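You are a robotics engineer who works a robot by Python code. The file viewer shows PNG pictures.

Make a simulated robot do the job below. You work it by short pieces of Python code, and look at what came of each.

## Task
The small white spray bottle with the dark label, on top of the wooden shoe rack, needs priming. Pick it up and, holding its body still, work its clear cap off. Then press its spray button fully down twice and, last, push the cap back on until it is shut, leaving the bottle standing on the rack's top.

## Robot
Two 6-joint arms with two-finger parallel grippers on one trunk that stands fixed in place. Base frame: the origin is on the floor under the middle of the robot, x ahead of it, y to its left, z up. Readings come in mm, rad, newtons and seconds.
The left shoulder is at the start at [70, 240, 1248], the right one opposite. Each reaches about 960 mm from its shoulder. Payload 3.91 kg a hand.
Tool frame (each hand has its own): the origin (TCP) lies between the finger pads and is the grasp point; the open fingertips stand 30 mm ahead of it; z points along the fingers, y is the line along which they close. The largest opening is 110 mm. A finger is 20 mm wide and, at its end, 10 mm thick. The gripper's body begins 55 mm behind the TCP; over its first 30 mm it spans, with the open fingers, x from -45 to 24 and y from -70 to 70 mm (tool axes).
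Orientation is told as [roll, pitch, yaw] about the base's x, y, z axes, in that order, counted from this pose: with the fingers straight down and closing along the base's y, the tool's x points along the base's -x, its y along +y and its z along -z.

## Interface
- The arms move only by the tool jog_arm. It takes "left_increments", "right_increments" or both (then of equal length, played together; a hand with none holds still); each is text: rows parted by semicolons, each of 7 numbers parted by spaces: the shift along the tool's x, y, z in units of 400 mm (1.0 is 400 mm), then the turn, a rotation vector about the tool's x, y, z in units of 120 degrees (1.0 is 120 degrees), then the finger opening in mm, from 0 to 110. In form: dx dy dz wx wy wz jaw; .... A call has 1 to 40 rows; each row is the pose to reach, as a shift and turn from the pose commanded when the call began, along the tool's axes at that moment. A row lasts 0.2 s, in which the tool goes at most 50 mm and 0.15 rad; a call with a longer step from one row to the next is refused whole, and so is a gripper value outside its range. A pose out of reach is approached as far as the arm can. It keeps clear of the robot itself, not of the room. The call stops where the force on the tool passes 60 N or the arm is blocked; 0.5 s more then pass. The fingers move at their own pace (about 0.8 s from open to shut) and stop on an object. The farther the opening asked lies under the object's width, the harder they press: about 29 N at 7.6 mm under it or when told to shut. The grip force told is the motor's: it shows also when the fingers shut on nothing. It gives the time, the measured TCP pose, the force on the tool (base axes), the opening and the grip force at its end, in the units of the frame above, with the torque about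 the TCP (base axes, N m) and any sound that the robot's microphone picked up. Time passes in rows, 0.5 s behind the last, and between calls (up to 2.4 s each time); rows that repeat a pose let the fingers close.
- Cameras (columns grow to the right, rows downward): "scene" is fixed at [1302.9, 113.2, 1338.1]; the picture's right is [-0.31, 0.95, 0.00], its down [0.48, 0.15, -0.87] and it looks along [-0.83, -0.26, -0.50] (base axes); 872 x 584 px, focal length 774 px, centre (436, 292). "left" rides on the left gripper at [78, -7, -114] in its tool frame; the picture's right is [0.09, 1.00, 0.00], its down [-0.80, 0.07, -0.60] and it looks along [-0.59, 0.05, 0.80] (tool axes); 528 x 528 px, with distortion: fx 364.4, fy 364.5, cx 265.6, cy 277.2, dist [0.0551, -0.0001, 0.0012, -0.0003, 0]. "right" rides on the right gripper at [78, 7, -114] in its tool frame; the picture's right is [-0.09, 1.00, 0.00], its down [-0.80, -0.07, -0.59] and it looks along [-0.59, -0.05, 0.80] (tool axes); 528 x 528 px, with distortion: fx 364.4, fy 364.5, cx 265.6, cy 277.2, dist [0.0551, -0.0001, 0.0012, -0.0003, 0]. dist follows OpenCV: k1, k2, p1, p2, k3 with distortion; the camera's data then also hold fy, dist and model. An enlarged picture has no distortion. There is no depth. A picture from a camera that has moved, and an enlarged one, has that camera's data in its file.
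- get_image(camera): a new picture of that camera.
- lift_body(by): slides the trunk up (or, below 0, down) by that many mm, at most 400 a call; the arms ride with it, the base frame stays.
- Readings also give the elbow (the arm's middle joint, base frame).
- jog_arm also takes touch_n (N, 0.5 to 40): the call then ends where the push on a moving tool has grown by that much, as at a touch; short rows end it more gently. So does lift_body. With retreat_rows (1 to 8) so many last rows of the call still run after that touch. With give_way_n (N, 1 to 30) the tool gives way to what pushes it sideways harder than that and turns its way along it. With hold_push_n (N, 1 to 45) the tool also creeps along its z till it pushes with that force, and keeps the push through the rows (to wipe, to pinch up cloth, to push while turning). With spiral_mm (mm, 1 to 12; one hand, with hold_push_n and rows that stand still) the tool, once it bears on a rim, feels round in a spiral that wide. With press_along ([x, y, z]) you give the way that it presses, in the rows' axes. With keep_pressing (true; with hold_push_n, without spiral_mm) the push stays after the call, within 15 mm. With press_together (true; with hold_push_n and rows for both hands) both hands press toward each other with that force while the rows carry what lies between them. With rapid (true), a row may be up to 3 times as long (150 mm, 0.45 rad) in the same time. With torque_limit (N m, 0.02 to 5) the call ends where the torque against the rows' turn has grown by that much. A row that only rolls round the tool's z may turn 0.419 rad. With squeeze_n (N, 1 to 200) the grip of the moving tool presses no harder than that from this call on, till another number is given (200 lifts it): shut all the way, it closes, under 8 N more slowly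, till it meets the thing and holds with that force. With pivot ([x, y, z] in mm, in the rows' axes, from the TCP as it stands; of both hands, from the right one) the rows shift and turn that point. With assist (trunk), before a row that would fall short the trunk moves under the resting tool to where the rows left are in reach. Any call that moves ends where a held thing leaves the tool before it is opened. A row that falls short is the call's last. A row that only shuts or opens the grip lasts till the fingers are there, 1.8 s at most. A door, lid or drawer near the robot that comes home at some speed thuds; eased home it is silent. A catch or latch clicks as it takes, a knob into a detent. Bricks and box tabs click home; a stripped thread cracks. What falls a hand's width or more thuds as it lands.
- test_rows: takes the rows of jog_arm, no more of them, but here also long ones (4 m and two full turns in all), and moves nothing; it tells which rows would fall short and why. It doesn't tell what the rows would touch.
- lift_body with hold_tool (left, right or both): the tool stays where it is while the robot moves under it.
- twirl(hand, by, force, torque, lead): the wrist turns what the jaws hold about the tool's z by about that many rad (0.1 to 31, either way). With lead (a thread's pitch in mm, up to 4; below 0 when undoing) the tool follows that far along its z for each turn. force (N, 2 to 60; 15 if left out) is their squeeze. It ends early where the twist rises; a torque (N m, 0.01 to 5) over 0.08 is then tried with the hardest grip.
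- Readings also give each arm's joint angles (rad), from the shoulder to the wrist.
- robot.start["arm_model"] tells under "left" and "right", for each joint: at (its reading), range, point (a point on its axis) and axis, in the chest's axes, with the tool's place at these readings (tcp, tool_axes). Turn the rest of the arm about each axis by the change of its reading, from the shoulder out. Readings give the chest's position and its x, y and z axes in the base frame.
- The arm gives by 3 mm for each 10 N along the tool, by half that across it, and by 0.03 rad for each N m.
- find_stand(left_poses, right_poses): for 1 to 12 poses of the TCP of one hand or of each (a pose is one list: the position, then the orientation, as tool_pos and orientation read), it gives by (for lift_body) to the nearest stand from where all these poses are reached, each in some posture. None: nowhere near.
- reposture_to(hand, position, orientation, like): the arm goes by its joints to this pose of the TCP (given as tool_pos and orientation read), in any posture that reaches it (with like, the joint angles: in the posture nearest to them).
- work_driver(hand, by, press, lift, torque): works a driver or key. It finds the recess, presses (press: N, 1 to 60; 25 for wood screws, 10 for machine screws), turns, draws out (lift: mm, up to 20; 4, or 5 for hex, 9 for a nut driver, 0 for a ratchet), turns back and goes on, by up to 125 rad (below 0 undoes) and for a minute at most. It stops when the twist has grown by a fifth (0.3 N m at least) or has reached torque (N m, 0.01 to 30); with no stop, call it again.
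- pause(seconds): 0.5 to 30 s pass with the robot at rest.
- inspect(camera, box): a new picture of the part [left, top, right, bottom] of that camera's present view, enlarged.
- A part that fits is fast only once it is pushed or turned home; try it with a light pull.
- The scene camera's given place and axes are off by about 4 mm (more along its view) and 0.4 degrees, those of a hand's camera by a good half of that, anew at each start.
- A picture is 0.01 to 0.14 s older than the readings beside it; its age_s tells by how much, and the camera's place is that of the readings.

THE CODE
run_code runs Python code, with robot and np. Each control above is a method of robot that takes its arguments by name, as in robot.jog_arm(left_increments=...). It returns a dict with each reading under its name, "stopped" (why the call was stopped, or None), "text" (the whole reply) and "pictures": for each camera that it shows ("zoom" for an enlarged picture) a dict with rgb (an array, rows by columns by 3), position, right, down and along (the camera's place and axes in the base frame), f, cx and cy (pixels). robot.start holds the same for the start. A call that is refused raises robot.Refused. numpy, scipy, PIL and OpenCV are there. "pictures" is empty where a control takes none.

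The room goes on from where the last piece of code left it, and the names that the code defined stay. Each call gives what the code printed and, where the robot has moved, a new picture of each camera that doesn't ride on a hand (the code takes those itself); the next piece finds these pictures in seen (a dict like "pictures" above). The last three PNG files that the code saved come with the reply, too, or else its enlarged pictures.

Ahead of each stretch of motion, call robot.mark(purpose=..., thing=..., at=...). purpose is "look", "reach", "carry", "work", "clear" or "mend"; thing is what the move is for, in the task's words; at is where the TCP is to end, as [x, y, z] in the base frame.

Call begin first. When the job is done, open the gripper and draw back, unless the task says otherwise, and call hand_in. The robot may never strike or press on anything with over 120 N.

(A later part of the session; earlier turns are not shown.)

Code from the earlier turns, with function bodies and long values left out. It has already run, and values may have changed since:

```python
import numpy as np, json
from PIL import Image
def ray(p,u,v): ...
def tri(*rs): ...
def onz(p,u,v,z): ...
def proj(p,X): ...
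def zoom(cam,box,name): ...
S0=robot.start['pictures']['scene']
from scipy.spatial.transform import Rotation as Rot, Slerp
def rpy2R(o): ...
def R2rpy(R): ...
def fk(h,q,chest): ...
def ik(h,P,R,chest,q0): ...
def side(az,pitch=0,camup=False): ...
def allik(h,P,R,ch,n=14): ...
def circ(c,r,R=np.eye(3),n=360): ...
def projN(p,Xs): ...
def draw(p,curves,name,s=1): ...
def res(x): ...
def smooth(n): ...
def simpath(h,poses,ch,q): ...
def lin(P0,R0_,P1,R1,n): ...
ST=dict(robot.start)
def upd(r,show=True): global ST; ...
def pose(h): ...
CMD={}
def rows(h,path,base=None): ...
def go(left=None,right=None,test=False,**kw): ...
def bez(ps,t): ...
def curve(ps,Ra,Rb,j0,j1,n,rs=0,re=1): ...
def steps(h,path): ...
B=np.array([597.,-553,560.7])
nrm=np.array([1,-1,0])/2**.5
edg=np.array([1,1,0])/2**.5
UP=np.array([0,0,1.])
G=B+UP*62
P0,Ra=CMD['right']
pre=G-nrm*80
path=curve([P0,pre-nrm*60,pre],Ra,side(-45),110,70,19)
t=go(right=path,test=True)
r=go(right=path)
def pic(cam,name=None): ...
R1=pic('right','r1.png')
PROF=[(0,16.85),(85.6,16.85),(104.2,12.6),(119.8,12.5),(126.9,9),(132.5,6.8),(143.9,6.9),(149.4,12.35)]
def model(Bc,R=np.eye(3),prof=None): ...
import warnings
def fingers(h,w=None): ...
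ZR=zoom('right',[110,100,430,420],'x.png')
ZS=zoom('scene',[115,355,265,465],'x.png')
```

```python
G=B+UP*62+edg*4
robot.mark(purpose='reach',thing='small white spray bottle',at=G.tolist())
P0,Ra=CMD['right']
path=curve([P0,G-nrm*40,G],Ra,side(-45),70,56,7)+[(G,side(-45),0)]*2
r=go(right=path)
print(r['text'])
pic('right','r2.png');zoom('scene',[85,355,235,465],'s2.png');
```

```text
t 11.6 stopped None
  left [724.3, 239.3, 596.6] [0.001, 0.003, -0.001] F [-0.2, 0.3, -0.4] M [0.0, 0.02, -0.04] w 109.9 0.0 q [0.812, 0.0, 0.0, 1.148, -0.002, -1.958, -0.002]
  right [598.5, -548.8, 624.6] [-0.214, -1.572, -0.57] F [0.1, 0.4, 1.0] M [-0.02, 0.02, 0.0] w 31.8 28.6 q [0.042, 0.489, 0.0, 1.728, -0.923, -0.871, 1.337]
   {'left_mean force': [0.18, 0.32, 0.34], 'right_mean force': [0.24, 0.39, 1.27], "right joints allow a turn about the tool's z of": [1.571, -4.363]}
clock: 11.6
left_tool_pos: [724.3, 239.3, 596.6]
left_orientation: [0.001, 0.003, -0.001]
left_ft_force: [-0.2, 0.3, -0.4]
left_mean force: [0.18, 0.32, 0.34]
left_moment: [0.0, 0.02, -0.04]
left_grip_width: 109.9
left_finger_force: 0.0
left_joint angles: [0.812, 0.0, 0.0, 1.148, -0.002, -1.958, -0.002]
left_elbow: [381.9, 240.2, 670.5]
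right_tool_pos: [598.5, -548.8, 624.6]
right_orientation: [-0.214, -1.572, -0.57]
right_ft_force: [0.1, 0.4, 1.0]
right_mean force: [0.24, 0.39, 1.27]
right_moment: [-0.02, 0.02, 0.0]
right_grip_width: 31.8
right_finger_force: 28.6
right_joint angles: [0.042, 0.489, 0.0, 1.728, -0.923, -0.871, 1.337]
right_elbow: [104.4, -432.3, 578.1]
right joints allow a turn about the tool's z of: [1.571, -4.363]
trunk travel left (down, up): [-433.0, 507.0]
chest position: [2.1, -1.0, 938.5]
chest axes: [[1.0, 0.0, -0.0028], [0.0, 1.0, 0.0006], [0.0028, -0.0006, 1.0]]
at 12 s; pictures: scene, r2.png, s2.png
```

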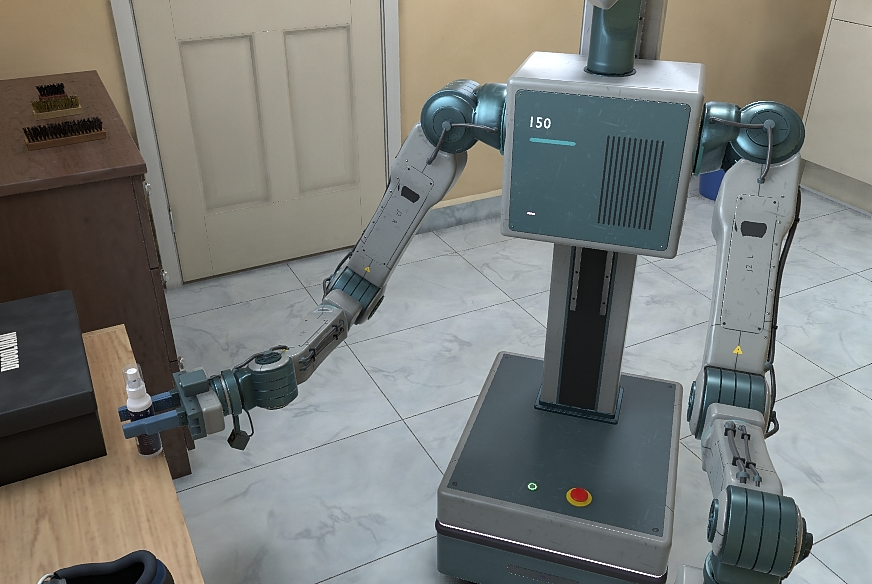

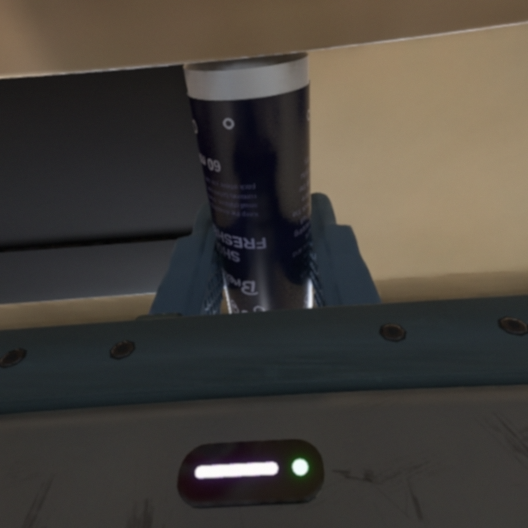

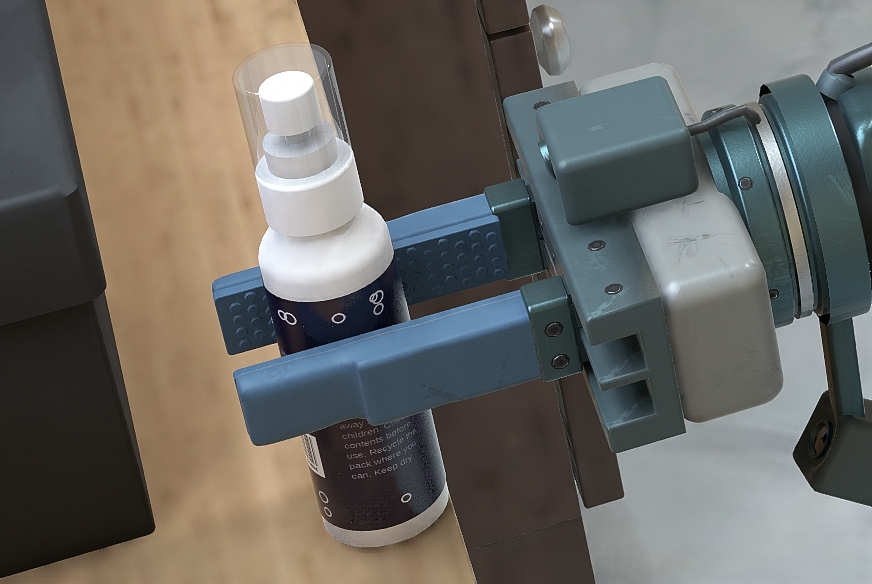

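```python
GRASP_MEAS=pose('right');R2pic=pic('right')
W=np.array([520.,0,690]);RR=side(65);RL=side(-75)
P0,Ra=CMD['right'];n=28
pr=curve([P0,P0+UP*70,P0+UP*80-nrm*50,[520,-200,695],W],Ra,RR,0,0,n,rs=0.15)
C=W+UP*71.5
preL=C-RL[:,2]*70
PL,RLa=CMD['left']
pl=curve([PL,preL-RL[:,2]*130,preL],RLa,RL,110,56,n)
print(steps('right',pr),steps('left',pl));t=go(left=pl,right=pr,test=True);print(t)
print(np.array([p[0] for p in pr[:8]]))
a=simpath('right',[p[:2] for p in pr],np.array(ST['chest position']),np.array(ST['right_joint angles']));print(np.abs(np.diff(a,axis=0)).max(0))
if 'every row' in t and max(steps('right',pr)[0],steps('left',pl)[0])<50 and max(steps('right',pr)[1],steps('left',pl)[1])<.15:
    robot.mark(purpose='carry',thing='small white spray bottle',at=W.tolist())
    r=go(left=pl,right=pr)
    L1=pic('left','l1.png');pic('right','r3.png')
    u=proj(S0,C);ZS=zoom('scene',[u[0]-90,u[1]-50,u[0]+120,u[1]+90],'s3.png')
```

```text
(np.float64(42.63811633490101), 0.12079393521830924) (np.float64(21.680136645904348), 0.10436350942017843)
left hand would fall short: row 5, 6, 7, 8, 9, 10 (row 5: joint 5 at its end (1 is at the shoulder); short by 10.0 mm and 0.017 rad; another posture of the arm reaches the last pose; with assist the robot looks for a place from which the rows are in reach)
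right hand would fall short: row 27, 28 (row 27: the arm would meet the robot's body; short by 9.0 mm and 0.017 rad; the last pose is in reach with the trunk moved by 50.0 mm; with assist the robot looks for a place from which the rows are in reach)
[[ 599.825 -550.169  623.741]
 [ 599.784 -550.123  626.706]
 [ 599.615 -549.923  631.291]
 [ 599.196 -549.361  637.134]
 [ 598.386 -548.113  643.84 ]
 [ 597.049 -545.731  651.016]
 [ 595.066 -541.648  658.293]
 [ 592.351 -535.212  665.346]]
[0.043 0.119 0.    0.043 0.444 0.143 0.497 0.   ]
at 12 s; pictures: scene
```

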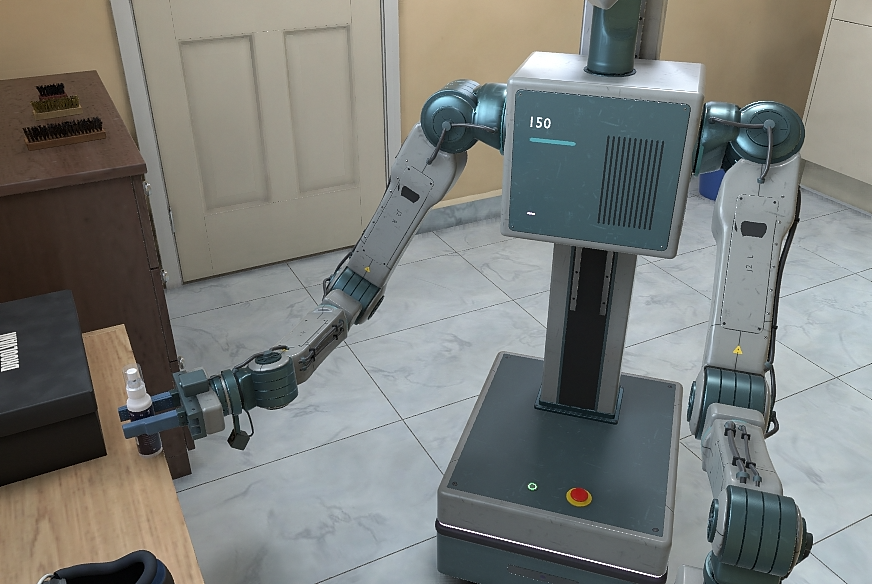

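```python
ch=np.array(ST['chest position'])
for Wt,ar,al in[([580,0,670],75,-75),([600,0,670],70,-70),([600,0,670],80,-80),([620,0,680],75,-75),([640,0,680],70,-70)]:
    Wt=np.array(Wt,float);Ct=Wt+UP*71.5;Rl=side(al);Rr=side(ar)
    g=Ct+Rl[:,2]*7
    pl_=[(Ct-Rl[:,2]*70,Rl,56),(g,Rl,56),(g+UP*45,Rl,56),(g+UP*45+Rl[:,2]*15,Rl,56),(g,side(al+12),56),(g,side(al-12),56)]
    pr_=[(Wt,Rr,0),(Wt+[0,15,0],Rr,0)]
    print(Wt,ar,al,'|',go(left=pl_,test=True),'|',go(right=pr_,test=True))
    print('   ',ik('right',Wt,Rr,ch,[0,0,0,2,1.1,-1.2,-1.1])[0],ik('left',g+UP*45,Rl,ch,[0,0,0,2,1.1,-1.2,-1.1])[0])
```

```text
[580.   0. 670.] 75 -75 | left hand would fall short: row 4, 5, 6 (row 4: the arm would meet the robot's body; short by 9.0 mm and 0.0 rad; another posture of the arm reaches the last pose; with assist the robot looks for a place from which the rows are in reach) | every row is in reach
    [ 0.252 -0.148  0.     1.705  1.325 -1.348 -1.173] [ 0.39  -0.197  0.     1.865  1.215 -1.425 -0.882]
[600.   0. 670.] 70 -70 | left hand would fall short: row 4, 5, 6 (row 4: the arm would meet the robot's body; short by 12.0 mm and 0.0 rad; another posture of the arm reaches the last pose; with assist the robot looks for a place from which the rows are in reach) | every row is in reach
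    [ 0.261 -0.159  0.     1.69   1.28  -1.266 -1.169] [ 0.399 -0.209  0.     1.848  1.149 -1.356 -0.881]
[600.   0. 670.] 80 -80 | every row is in reach | every row is in reach
    [ 0.336 -0.124  0.     1.589  1.386 -1.409 -1.208] [ 0.463 -0.166  0.     1.75   1.302 -1.461 -0.925]
[620.   0. 680.] 75 -75 | left hand would fall short: row 5 (row 5: the arm would meet the robot's body; short by 21.0 mm and 0.087 rad; another posture of the arm reaches the last pose; with assist the robot looks for a place from which the rows are in reach) | every row is in reach
    [ 0.353 -0.133  0.     1.593  1.34  -1.33  -1.181] [ 0.486 -0.174  0.     1.743  1.237 -1.395 -0.901]
[640.   0. 680.] 70 -70 | left hand would fall short: row 5 (row 5: the arm would meet the robot's body; short by 27.0 mm and 0.14 rad; another posture of the arm reaches the last pose; with assist the robot looks for a place from which the rows are in reach) | every row is in reach
    [ 0.363 -0.143  0.     1.576  1.297 -1.247 -1.178] [ 0.495 -0.184  0.     1.725  1.173 -1.323 -0.898]
at 12 s; pictures: scene
```

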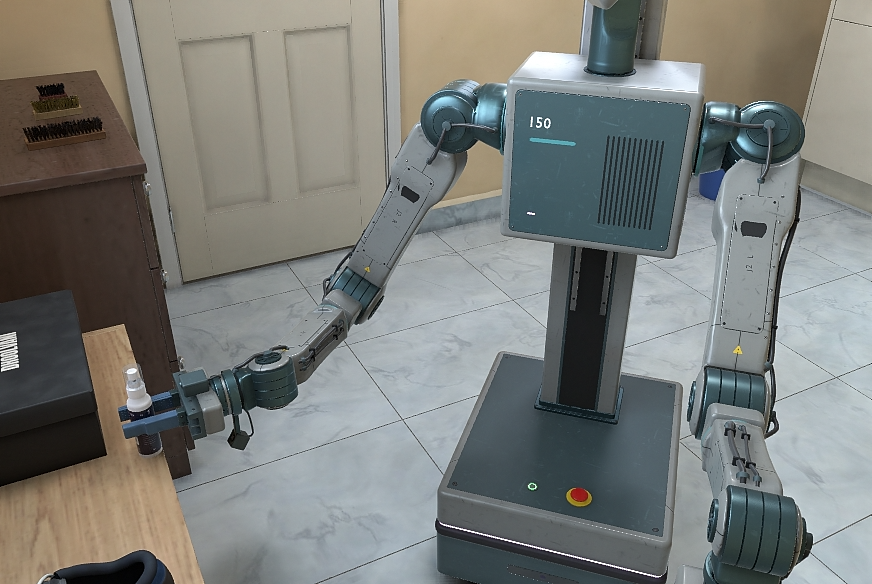

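```python
W=np.array([605.,12,680]);RR=side(75);RL=side(-80)
P0,Ra=CMD['right'];n=28
pr=curve([P0,P0+UP*70,P0+UP*80-nrm*40,[590,-200,685],W],Ra,RR,0,0,n,rs=0.12)
C=W+UP*71.5
preL=C-RL[:,2]*65
PL,RLa=CMD['left']
pl=curve([PL,PL+[0,0,15],preL-RL[:,2]*90,preL],RLa,RL,110,56,n,re=.9)
print(steps('right',pr),steps('left',pl));t=go(left=pl,right=pr,test=True);print(t)
a=simpath('right',[p[:2] for p in pr],np.array(ST['chest position']),np.array(ST['right_joint angles']));print(np.abs(np.diff(a,axis=0)).max(0),a[:,5])
if t.strip()=='every row is in reach' and max(steps('right',pr)[0],steps('left',pl)[0])<50 and max(steps('right',pr)[1],steps('left',pl)[1])<.15 and np.abs(np.diff(a,axis=0)).max()<.55:
    robot.mark(purpose='carry',thing='small white spray bottle',at=W.tolist())
    r=go(left=pl,right=pr)
    L1=pic('left','l1.png');pic('right','r3.png')
    u=proj(S0,C);ZS=zoom('scene',[u[0]-90,u[1]-50,u[0]+120,u[1]+90],'s3.png')
```

```text
(np.float64(43.505492662121576), 0.1272828656225988) (np.float64(18.867632627223458), 0.11870197989133321)
every row is in reach
[0.047 0.108 0.    0.047 0.62  0.148 0.65  0.   ] [-0.864 -0.868 -0.875 -0.885 -0.896 -0.909 -0.853 -0.784 -0.706 -0.619
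 -0.523 -0.421 -0.317 -0.228 -0.206 -0.286 -0.419 -0.567 -0.714 -0.851
 -0.972 -1.075 -1.16  -1.226 -1.276 -1.311 -1.332 -1.339]
at 12 s; pictures: scene
```

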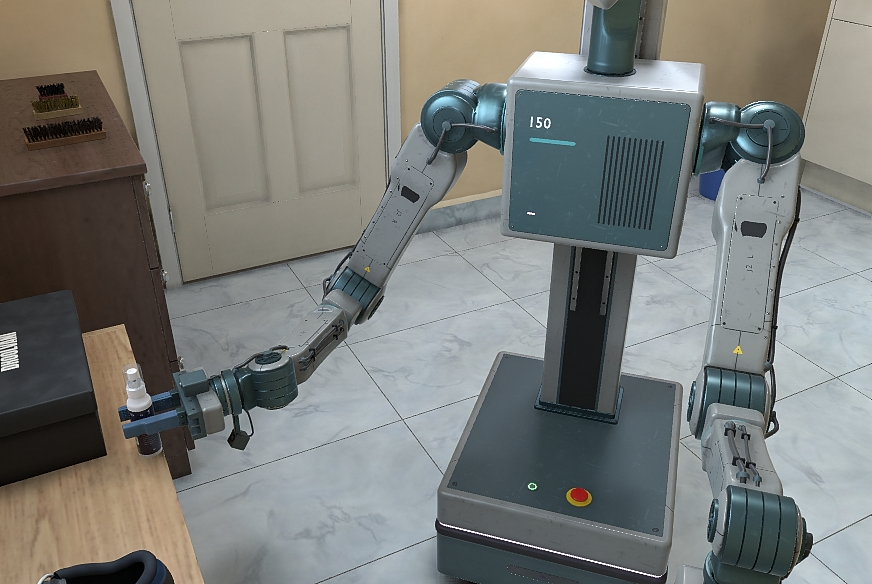

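```python
pr=curve([P0,P0+UP*100,P0+UP*170-nrm*50,[580,-200,770],W],Ra,RR,0,0,n,rs=0.1)
print(steps('right',pr),steps('left',pl));t=go(left=pl,right=pr,test=True);print(t)
a=simpath('right',[p[:2] for p in pr],np.array(ST['chest position']),np.array(ST['right_joint angles']));print(np.abs(np.diff(a,axis=0)).max(0),a[:,5])
if t.strip()=='every row is in reach' and max(steps('right',pr)[0],steps('left',pl)[0])<50 and max(steps('right',pr)[1],steps('left',pl)[1])<.15 and np.abs(np.diff(a,axis=0)).max()<.45:
    robot.mark(purpose='carry',thing='small white spray bottle',at=W.tolist())
    r=go(left=pl,right=pr)
    L1=pic('left','l1.png');pic('right','r3.png')
    u=proj(S0,C);ZS=zoom('scene',[u[0]-90,u[1]-50,u[0]+120,u[1]+90],'s3.png')
```

```text
(np.float64(43.572075793231484), 0.12445435749765231) (np.float64(18.867632627223458), 0.11870197989133321)
every row is in reach
[0.054 0.133 0.    0.062 0.448 0.145 0.499 0.   ] [-0.865 -0.871 -0.882 -0.896 -0.914 -0.902 -0.854 -0.8   -0.738 -0.668
 -0.588 -0.5   -0.408 -0.325 -0.291 -0.345 -0.465 -0.609 -0.754 -0.888
 -1.005 -1.102 -1.18  -1.24  -1.285 -1.315 -1.333 -1.339]
at 12 s; pictures: scene
```

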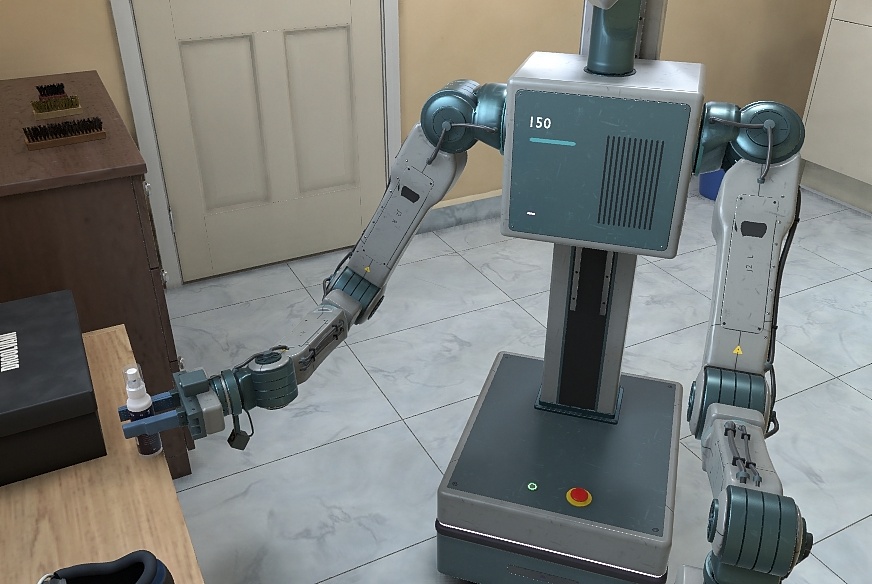

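```python
n=31
pr=curve([P0,P0+UP*90,P0+UP*140-nrm*110,[520,-190,760],W],Ra,RR,0,0,n,rs=0.08)
pl=curve([PL,PL+[0,0,15],preL-RL[:,2]*90,preL],RLa,RL,110,56,n,re=.9)
print(steps('right',pr),steps('left',pl));t=go(left=pl,right=pr,test=True);print(t)
a=simpath('right',[p[:2] for p in pr],np.array(ST['chest position']),np.array(ST['right_joint angles']));print(np.abs(np.diff(a,axis=0)).max(0),a[:,5].max())
if t.strip()=='every row is in reach':
    robot.mark(purpose='carry',thing='small white spray bottle',at=W.tolist())
    r=go(left=pl,right=pr)
    L1=pic('left','l1.png');pic('right','r3.png')
    u=proj(S0,C);ZS=zoom('scene',[u[0]-90,u[1]-50,u[0]+120,u[1]+90],'s3.png')
```

```text
(np.float64(37.46507127302081), 0.11011581198832264) (np.float64(17.001285920397763), 0.10736008811328535)
every row is in reach
[0.054 0.127 0.    0.066 0.49  0.146 0.54  0.   ] -0.25064580342217785
t 19.2 stopped None
  left [591.6, 74.1, 749.5] [1.877, -1.565, 3.018] F [0.0, -0.6, 0.1] M [0.01, -0.02, 0.03] w 57.2 0.0 q [0.393, 0.059, 0.0, 1.766, 1.531, -1.408, -0.983]
  right [603.8, 13.9, 678.9] [-1.87, -1.568, -3.102] F [0.1, 0.5, -1.0] M [-0.01, -0.02, -0.03] w 31.8 29.0 q [0.311, -0.176, 0.0, 1.655, 1.295, -1.344, -1.171]
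   {"left joints allow a turn about the tool's z of": [1.92, -3.84], "right joints allow a turn about the tool's z of": [4.189, -1.745]}
at 19 s; pictures: scene, l1.png, r3.png, s3.png
```

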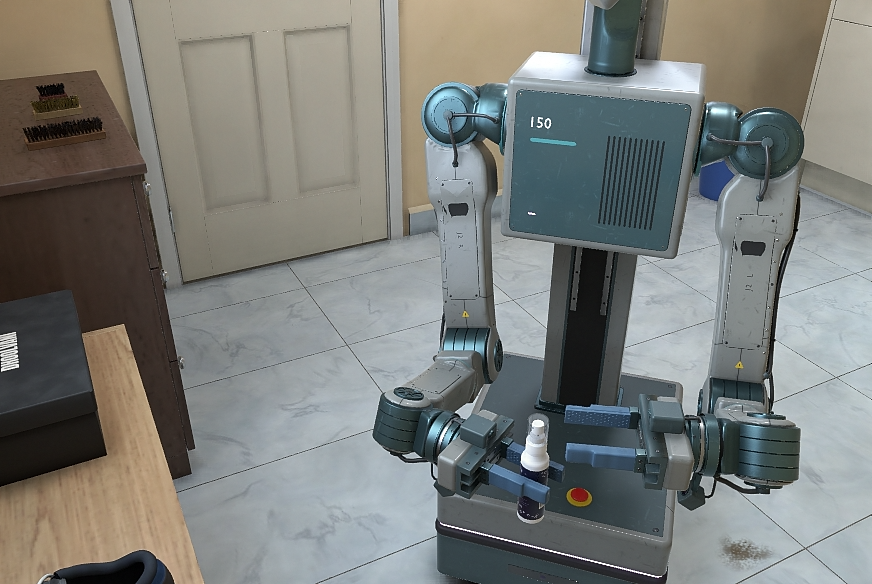

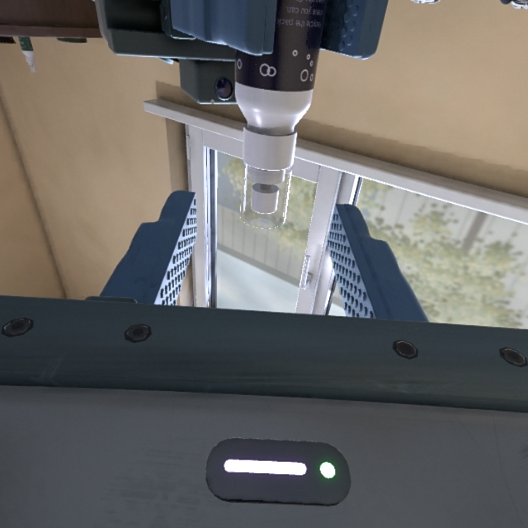

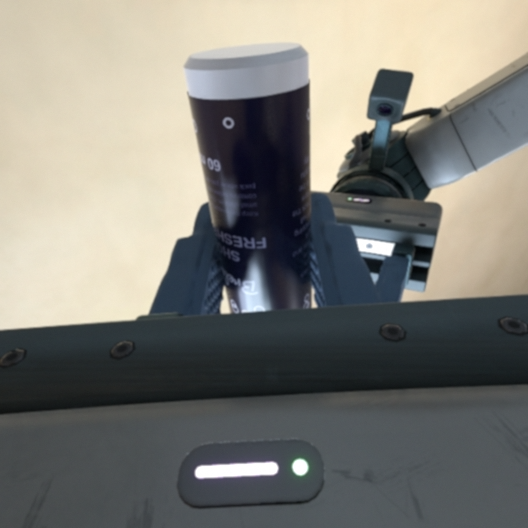

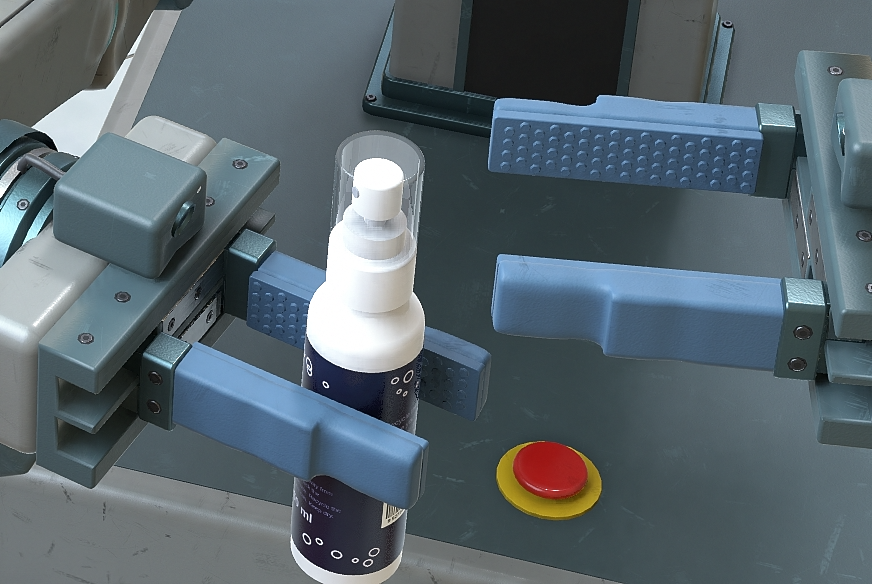

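```python
PRt,RRt=pose('right')
# bottle frame from right hand
Rb=RRt@GRASP_MEAS[1].T
Bc=PRt-Rb[:,2]*64.5
print(Bc,Rb[:,2],pose('left')[1])
ZL=zoom('left',[160,70,380,290],'x.png');draw(ZL,fingers('left')+model(Bc,Rb,PROF[1:]),'l1f.png',2)
ZS=zoom('scene',[480,390,630,490],'x.png');draw(ZS,fingers('left')+fingers('right')+model(Bc,Rb),'s1f.png',2)
ZLb=zoom('left',[205,110,335,240],'l1z.png')
```

```text
[603.977  13.83  614.4  ] [-0.003  0.001  1.   ] [[ 0.006  0.983  0.182]
 [-0.001  0.182 -0.983]
 [-1.     0.006  0.002]]
at 19 s; pictures: x.png, s1f.png, l1z.png
```

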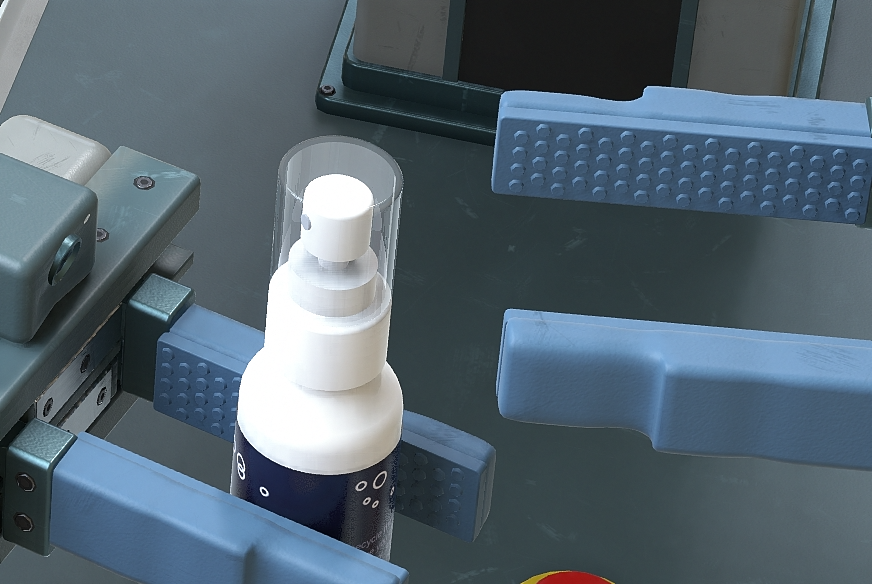

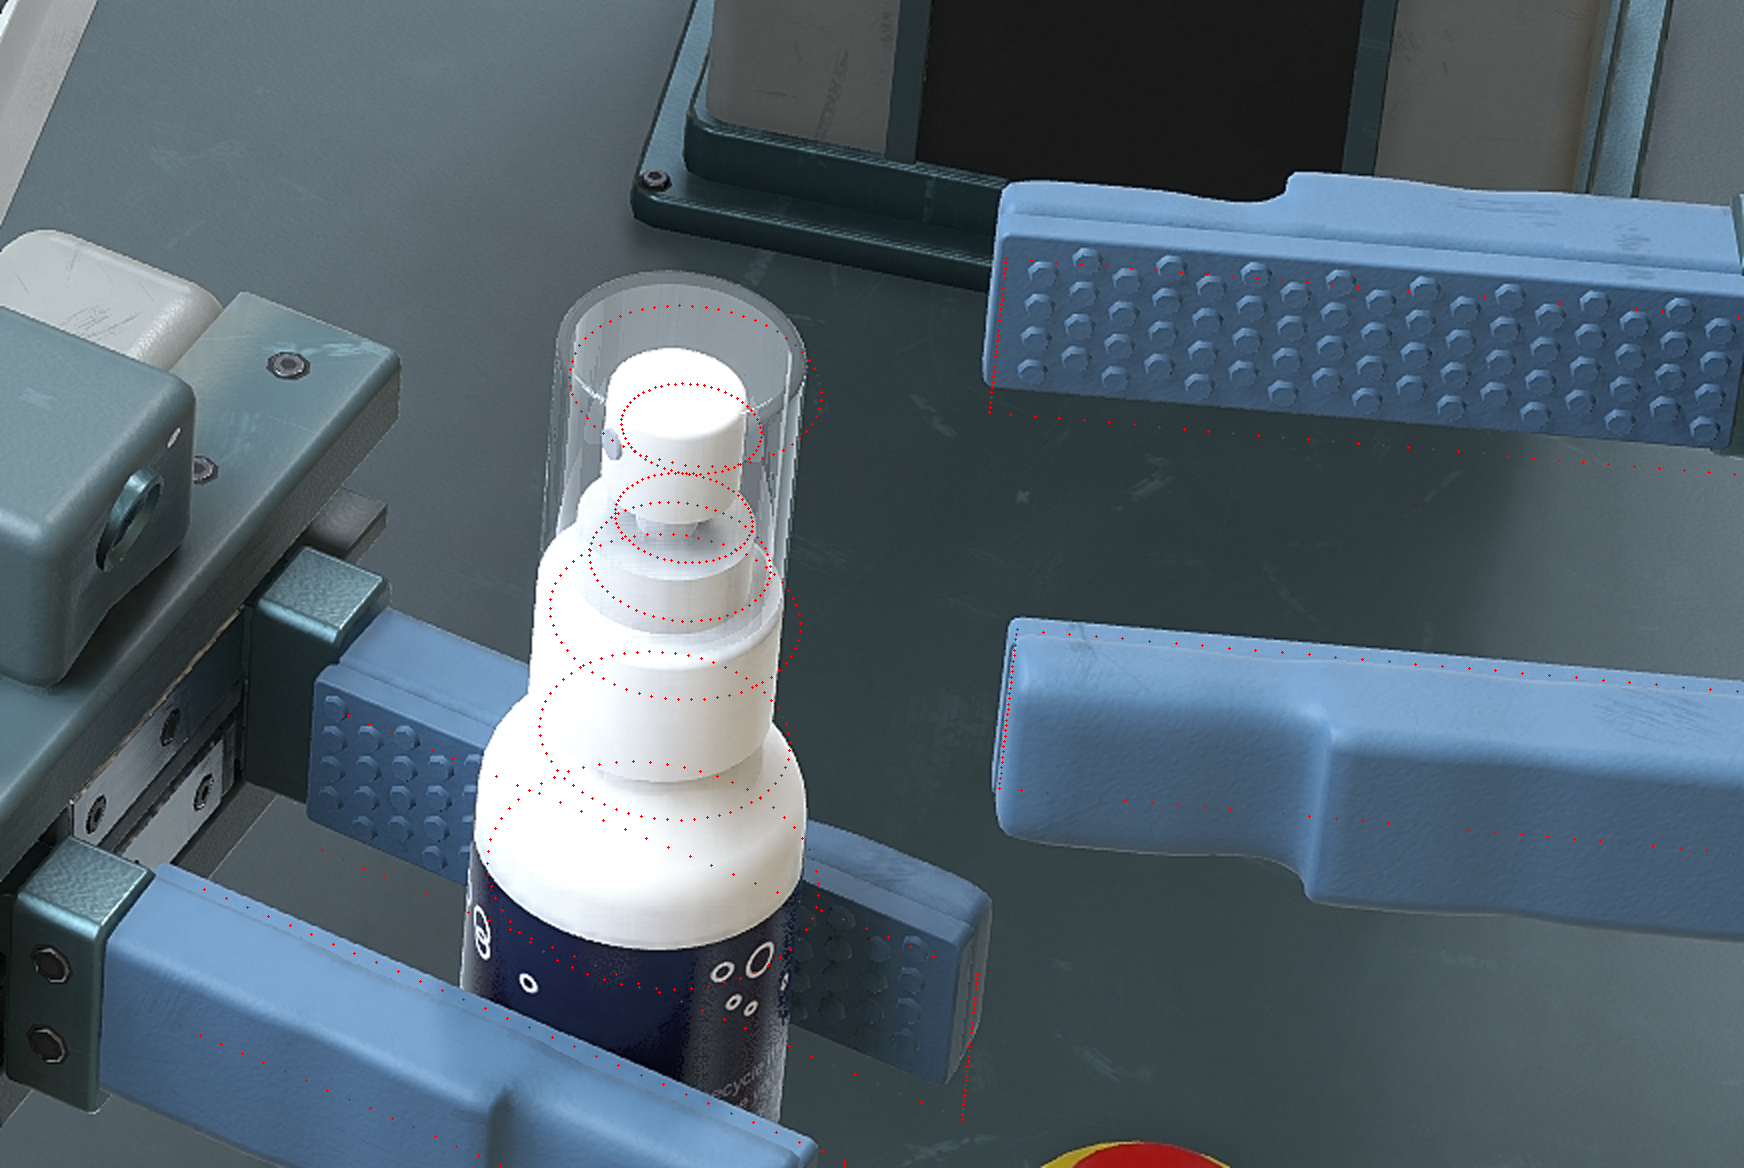

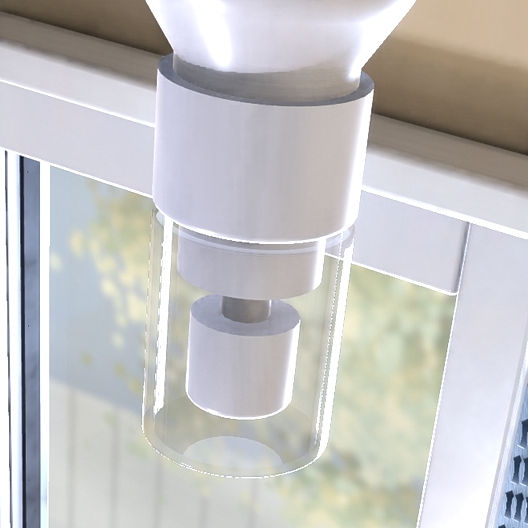

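View /workdir/runs/start0/l1f.png

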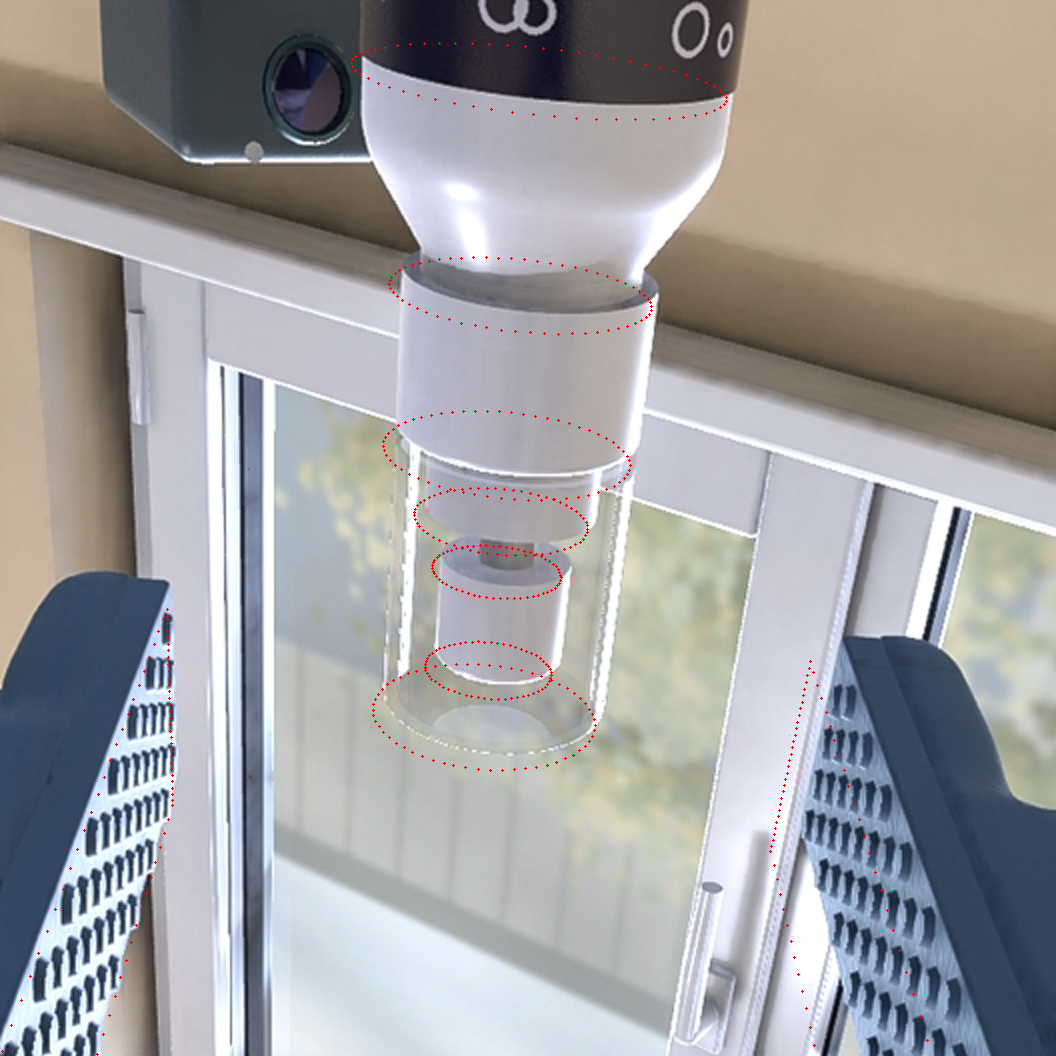

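```python
Pm,Rm=pose('left');Pc,Rc=CMD['left']
tgt=np.array([603.5,13.2,751.3])+Rm[:,2]*7
gL=Pc+(tgt-Pm)
# bring the tool's x onto the bottle's axis
corr=Rot.from_rotvec(np.cross(-Rm[:,0],Rb[:,2])).as_matrix();RL=corr@Rc
robot.mark(purpose='reach',thing='clear cap',at=tgt.tolist())
pl=curve([Pc,gL],Rc,RL,56,44,7)+[(gL,RL,0)]*3
r=go(left=pl)
print(pose('left')[1],pose('right')[1])
ZL2=zoom('left',[160,90,400,330],'l2.png');ZS2=zoom('scene',[470,390,620,490],'s2.png')
```

```text
t 22.1 stopped None
  left [605.3, 7.3, 752.0] [2.461, -1.569, 2.429] F [-0.4, 0.4, -0.7] M [-0.05, 0.01, 0.0] w 24.2 29.0 q [0.422, -0.124, 0.0, 1.717, 1.351, -1.436, -1.0]
  right [603.8, 13.5, 679.0] [-2.225, -1.566, -2.748] F [1.0, -0.3, 1.7] M [-0.03, 0.03, 0.01] w 31.8 29.3 q [0.311, -0.175, 0.0, 1.656, 1.297, -1.344, -1.171]
   {'left_mean force': [-0.04, 0.59, 0.17], 'right_mean force': [0.09, -0.43, 0.12], "left joints allow a turn about the tool's z of": [1.92, -4.014]}
[[ 0.001  0.984  0.177]
 [-0.001  0.177 -0.984]
 [-1.     0.001  0.001]] [[ 0.004 -0.966  0.258]
 [ 0.002  0.258  0.966]
 [-1.    -0.004  0.003]]
at 22 s; pictures: scene, l2.png, s2.png
```

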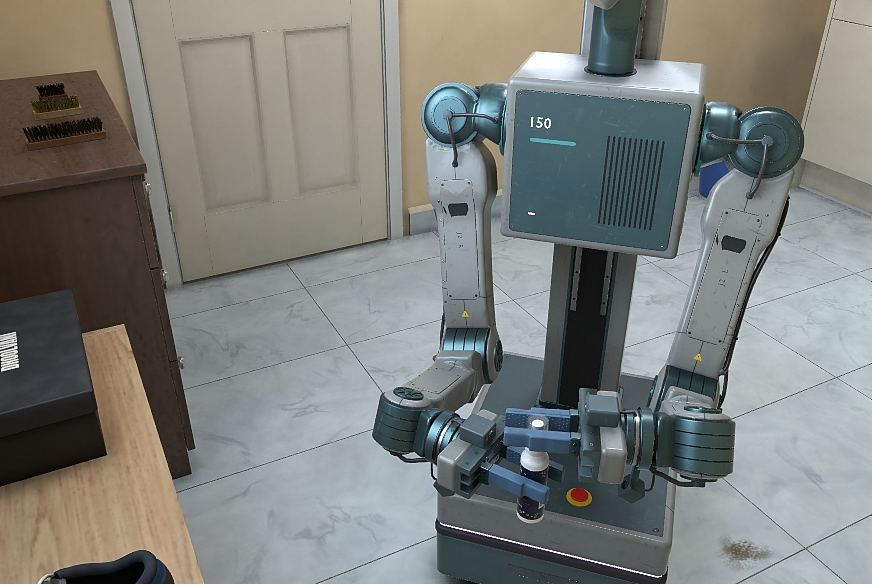

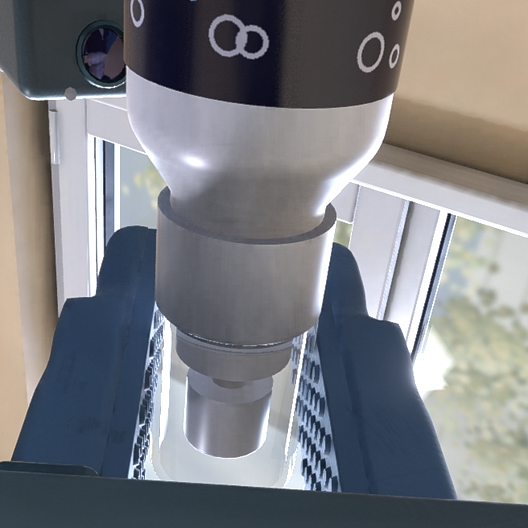

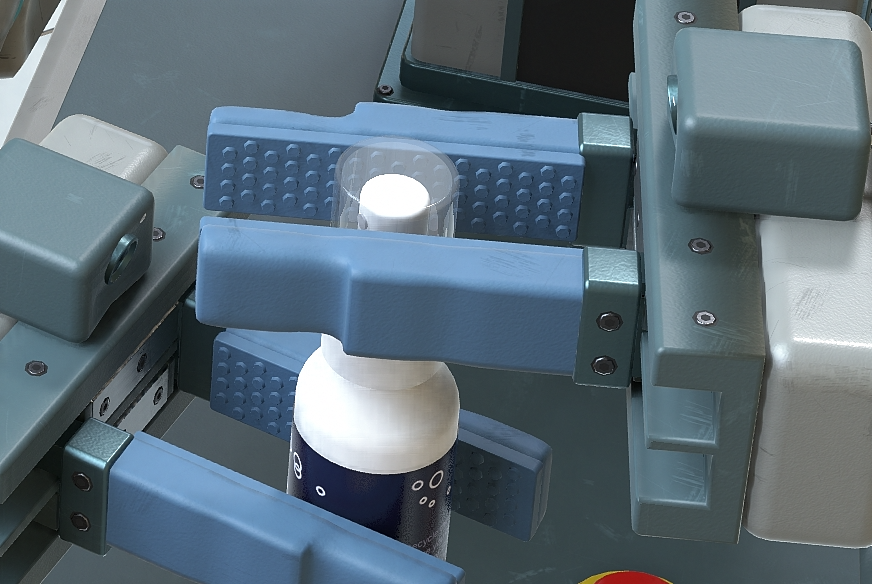

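```python
HOME_L=pose('left');HOME_R=pose('right');HOME_CMD=CMD['left'];Rpic_home=pic('right');ZR_home=zoom('right',[150,20,350,220],'x.png')
ZL_home=zoom('left',[205,165,345,305],'lh.png')
AX=-(HOME_L[1][:,0]+HOME_R[1][:,0])/2;AX=np.array([-0.003,0,1.]);
robot.mark(purpose='work',thing='clear cap',at=(gL+AX*36).tolist())
pl=[(gL+AX*d,RL,0) for d in (1,2,3,4,5,6,7,8,9.5,11,13)]
r=go(left=pl,touch_n=30)
print(r['text'][-300:])
ZL3=zoom('left',[160,90,400,330],'l2.png');ZS3=zoom('scene',[470,390,620,490],'s2.png')
```

```text
t 24.7 stopped None
  left [606.0, 6.4, 764.9] [2.87, -1.57, 2.022] F [-0.1, -1.1, -0.6] M [-0.01, -0.03, 0.01] w 24.2 29.2 q [0.44, -0.124, 0.0, 1.733, 1.347, -1.442, -0.967]
  right [602.7, 13.2, 678.7] [-1.935, -1.566, -3.039] F [0.0, 0.2, -1.0] M [-0.03, 0.01, -0.03] w 31.8 28.3 q [0.311, -0.175, 0.0, 1.656, 1.297, -1.344, -1.173]
   {"left joints allow a turn about the tool's z of": [1.92, -3.84], 'heard': 'pop'}
-0.175, 0.0, 1.656, 1.297, -1.344, -1.173]
right_elbow: [211.1, -169.6, 563.3]
left joints allow a turn about the tool's z of: [1.92, -3.84]
trunk travel left (down, up): [-433.0, 507.0]
chest position: [3.5, 0.3, 939.6]
chest axes: [[1.0, 0.0, -0.003], [0.0, 1.0, 0.0], [0.003, 0.0, 1.0]]
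heard: pop
at 25 s; pictures: scene, lh.png, l2.png, s2.png
```

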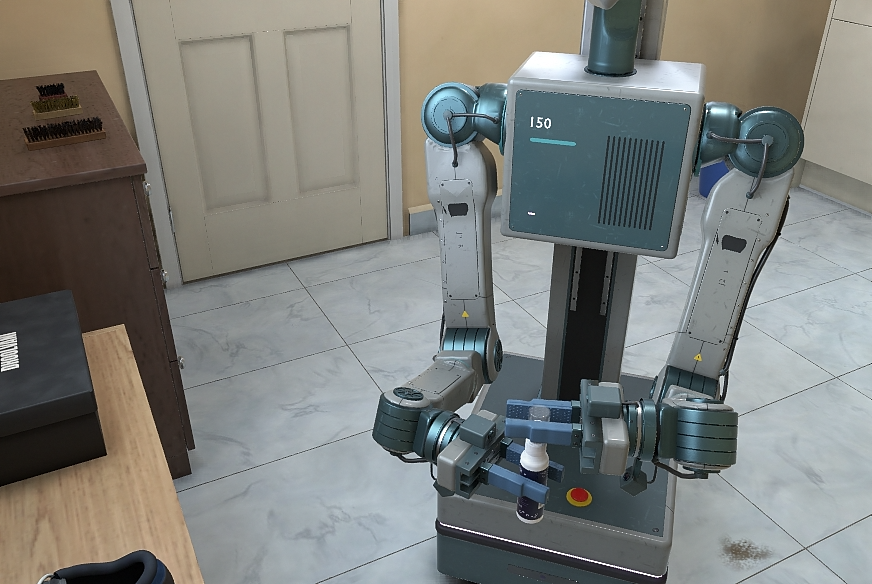

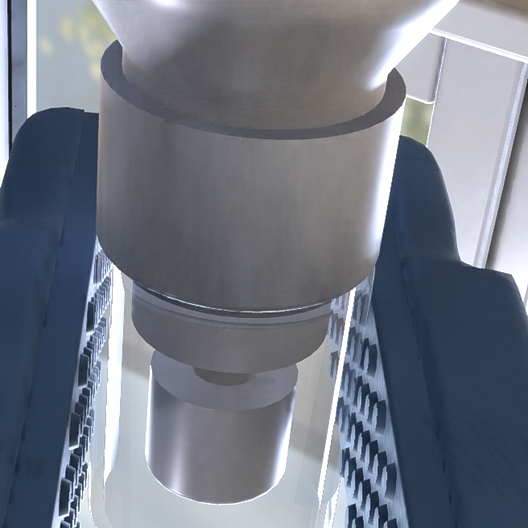

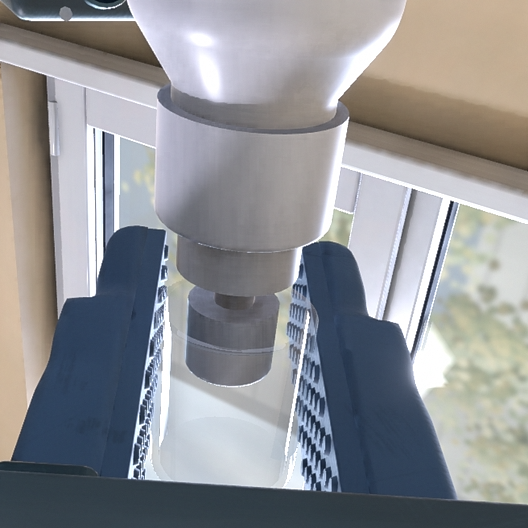

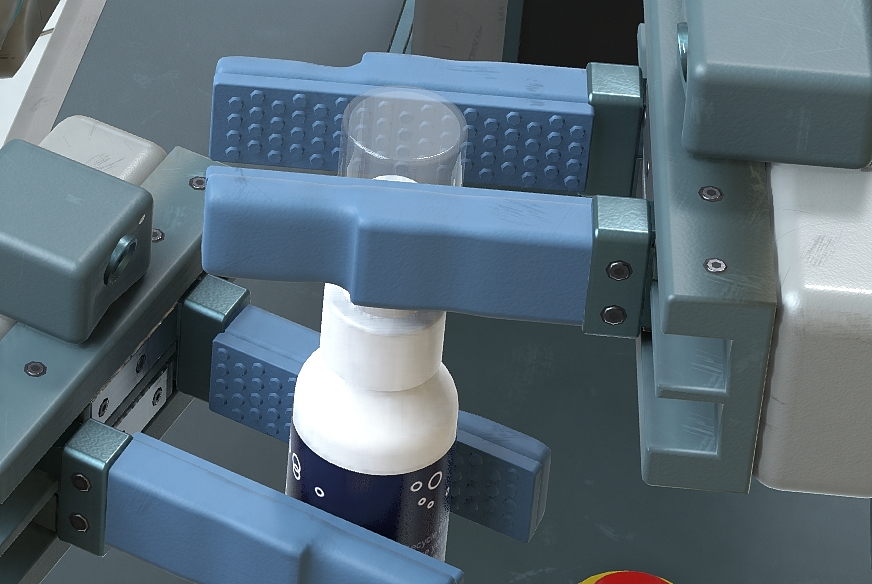

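```python
from scipy.interpolate import PchipInterpolator as PC
def via(pts,ts,n,R,j):
    f=PC(ts,np.array(pts,float));return [(f(t),R,j) for t in smooth(n)]
yL=HOME_L[1][:,1];zL=HOME_L[1][:,2]
drift=(pose('right')[0]-HOME_R[0])-(pose('left')[0]-HOME_L[0]-AX*13);print(drift)
off=-zL*25-yL*17.6+np.array([drift[0],0,0])*.6
pl=via([gL+AX*13,gL+AX*26-yL*1,gL+AX*31+off*.3,gL+AX*30+off*.7,gL+AX*25+off*.97,gL+AX*21+off],[0,.27,.48,.7,.9,1],12,RL,0)
print(np.array([p[0]-gL for p in pl]))
t=go(left=pl,test=True);print(t)
robot.mark(purpose='reach',thing='spray button',at=pl[-1][0].tolist())
if t.strip()=='every row is in reach':
    r=go(left=pl)
    ZL4=zoom('left',[160,90,400,330],'l2.png');ZS4=zoom('scene',[480,380,630,480],'s2.png');ZL4b=zoom('left',[260,130,380,250],'l3.png')
```

```text
[-1.839  0.6   -0.2  ]
[[ -0.045  -0.036  14.202]
 [ -0.126  -0.109  17.349]
 [ -0.408  -0.163  21.543]
 [ -0.989  -0.177  25.654]
 [ -3.345   2.265  29.346]
 [ -7.653   7.171  30.973]
 [-12.982  12.19   30.502]
 [-17.585  16.466  29.427]
 [-21.148  19.825  26.743]
 [-22.492  21.1    24.053]
 [-22.871  21.463  21.822]
 [-22.906  21.497  20.945]]
every row is in reach
t 27.5 stopped None
  left [582.9, 28.3, 774.1] [-2.612, -1.568, 1.216] F [0.0, -0.5, 0.3] M [0.0, -0.01, -0.03] w 24.2 29.2 q [0.407, -0.072, 0.0, 1.82, 1.396, -1.45, -0.913]
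  right [602.7, 13.3, 678.6] [-1.886, -1.567, -3.088] F [0.4, 0.5, -0.9] M [0.01, -0.01, 0.0] w 31.8 29.2 q [0.311, -0.175, 0.0, 1.656, 1.297, -1.344, -1.173]
   {"left joints allow a turn about the tool's z of": [2.094, -3.84]}
at 27 s; pictures: scene, l2.png, s2.png, l3.png
```

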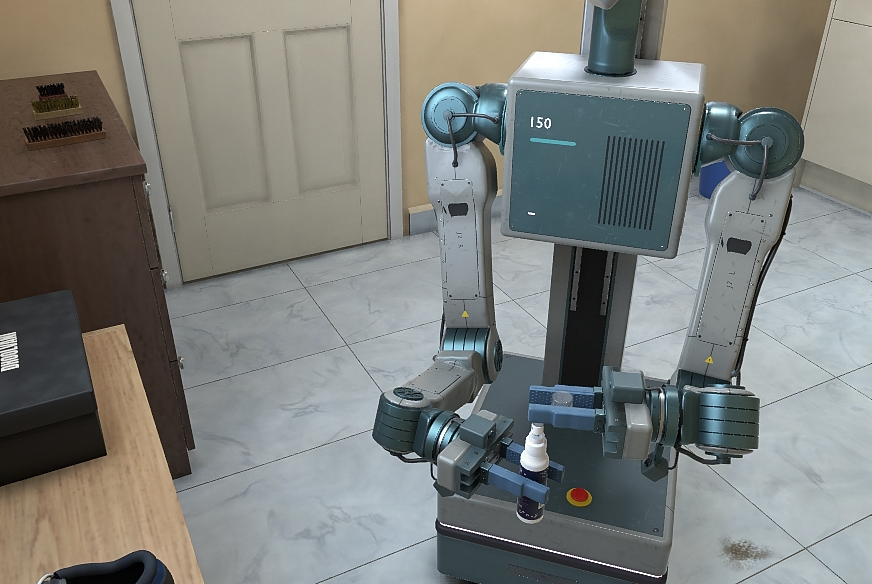

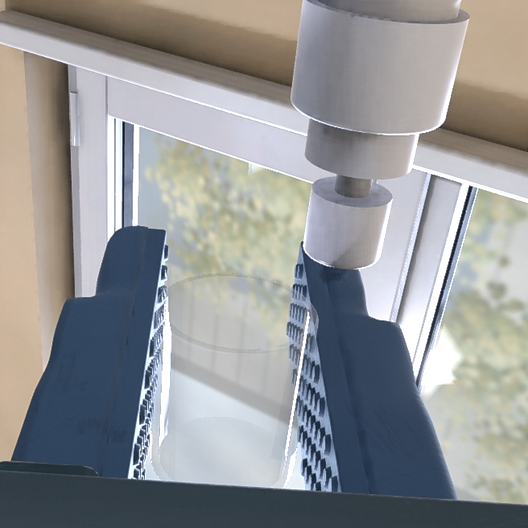

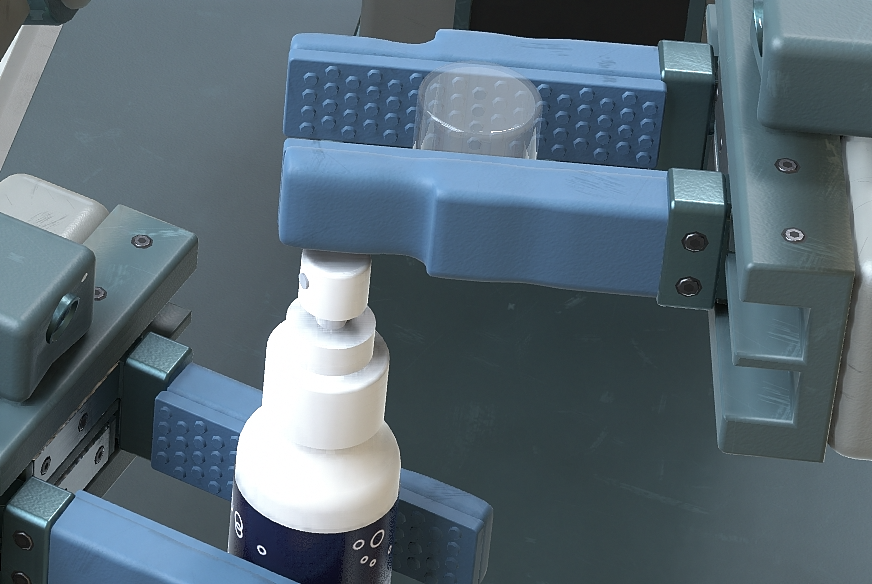

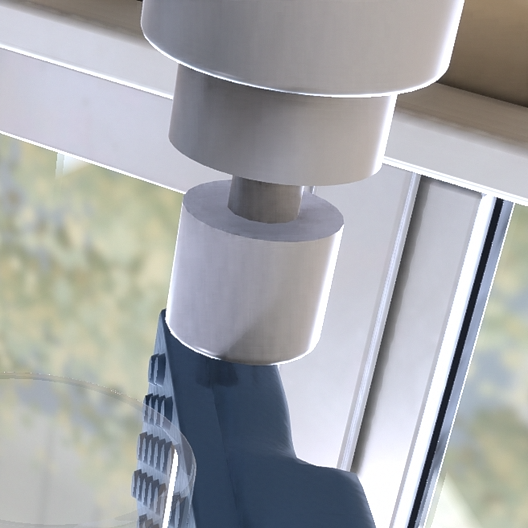

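```python
Ptop=CMD['left'][0].copy();Ppr=Ptop+yL*.8
robot.mark(purpose='work',thing='spray button',at=(Ppr-AX*16).tolist())
pl=[(Ptop+yL*.8*min(1,d/4)-AX*d,RL,0) for d in (2,4.5,7,9.5,11.5,13.2,14.7,16)]
r=go(left=pl,touch_n=24)
ZS5=zoom('scene',[480,380,630,480],'s2.png');ZL5b=zoom('left',[260,150,380,270],'l3.png');ZR5=zoom('right',[150,20,350,220],'r5.png')
```

```text
t 29.4 stopped None
  left [582.4, 27.6, 761.5] [2.541, -1.558, 2.345] F [-0.2, 0.3, 12.5] M [-0.17, -0.21, -0.01] w 24.2 29.1 q [0.391, -0.072, 0.0, 1.801, 1.41, -1.44, -0.956]
  right [603.4, 12.4, 674.6] [-2.092, -1.566, -2.88] F [0.6, -0.4, -13.6] M [0.02, -0.01, 0.01] w 31.8 29.1 q [0.309, -0.173, 0.0, 1.651, 1.3, -1.342, -1.178]
   {"left joints allow a turn about the tool's z of": [1.92, -3.84]}
at 29 s; pictures: scene, s2.png, l3.png, r5.png
```

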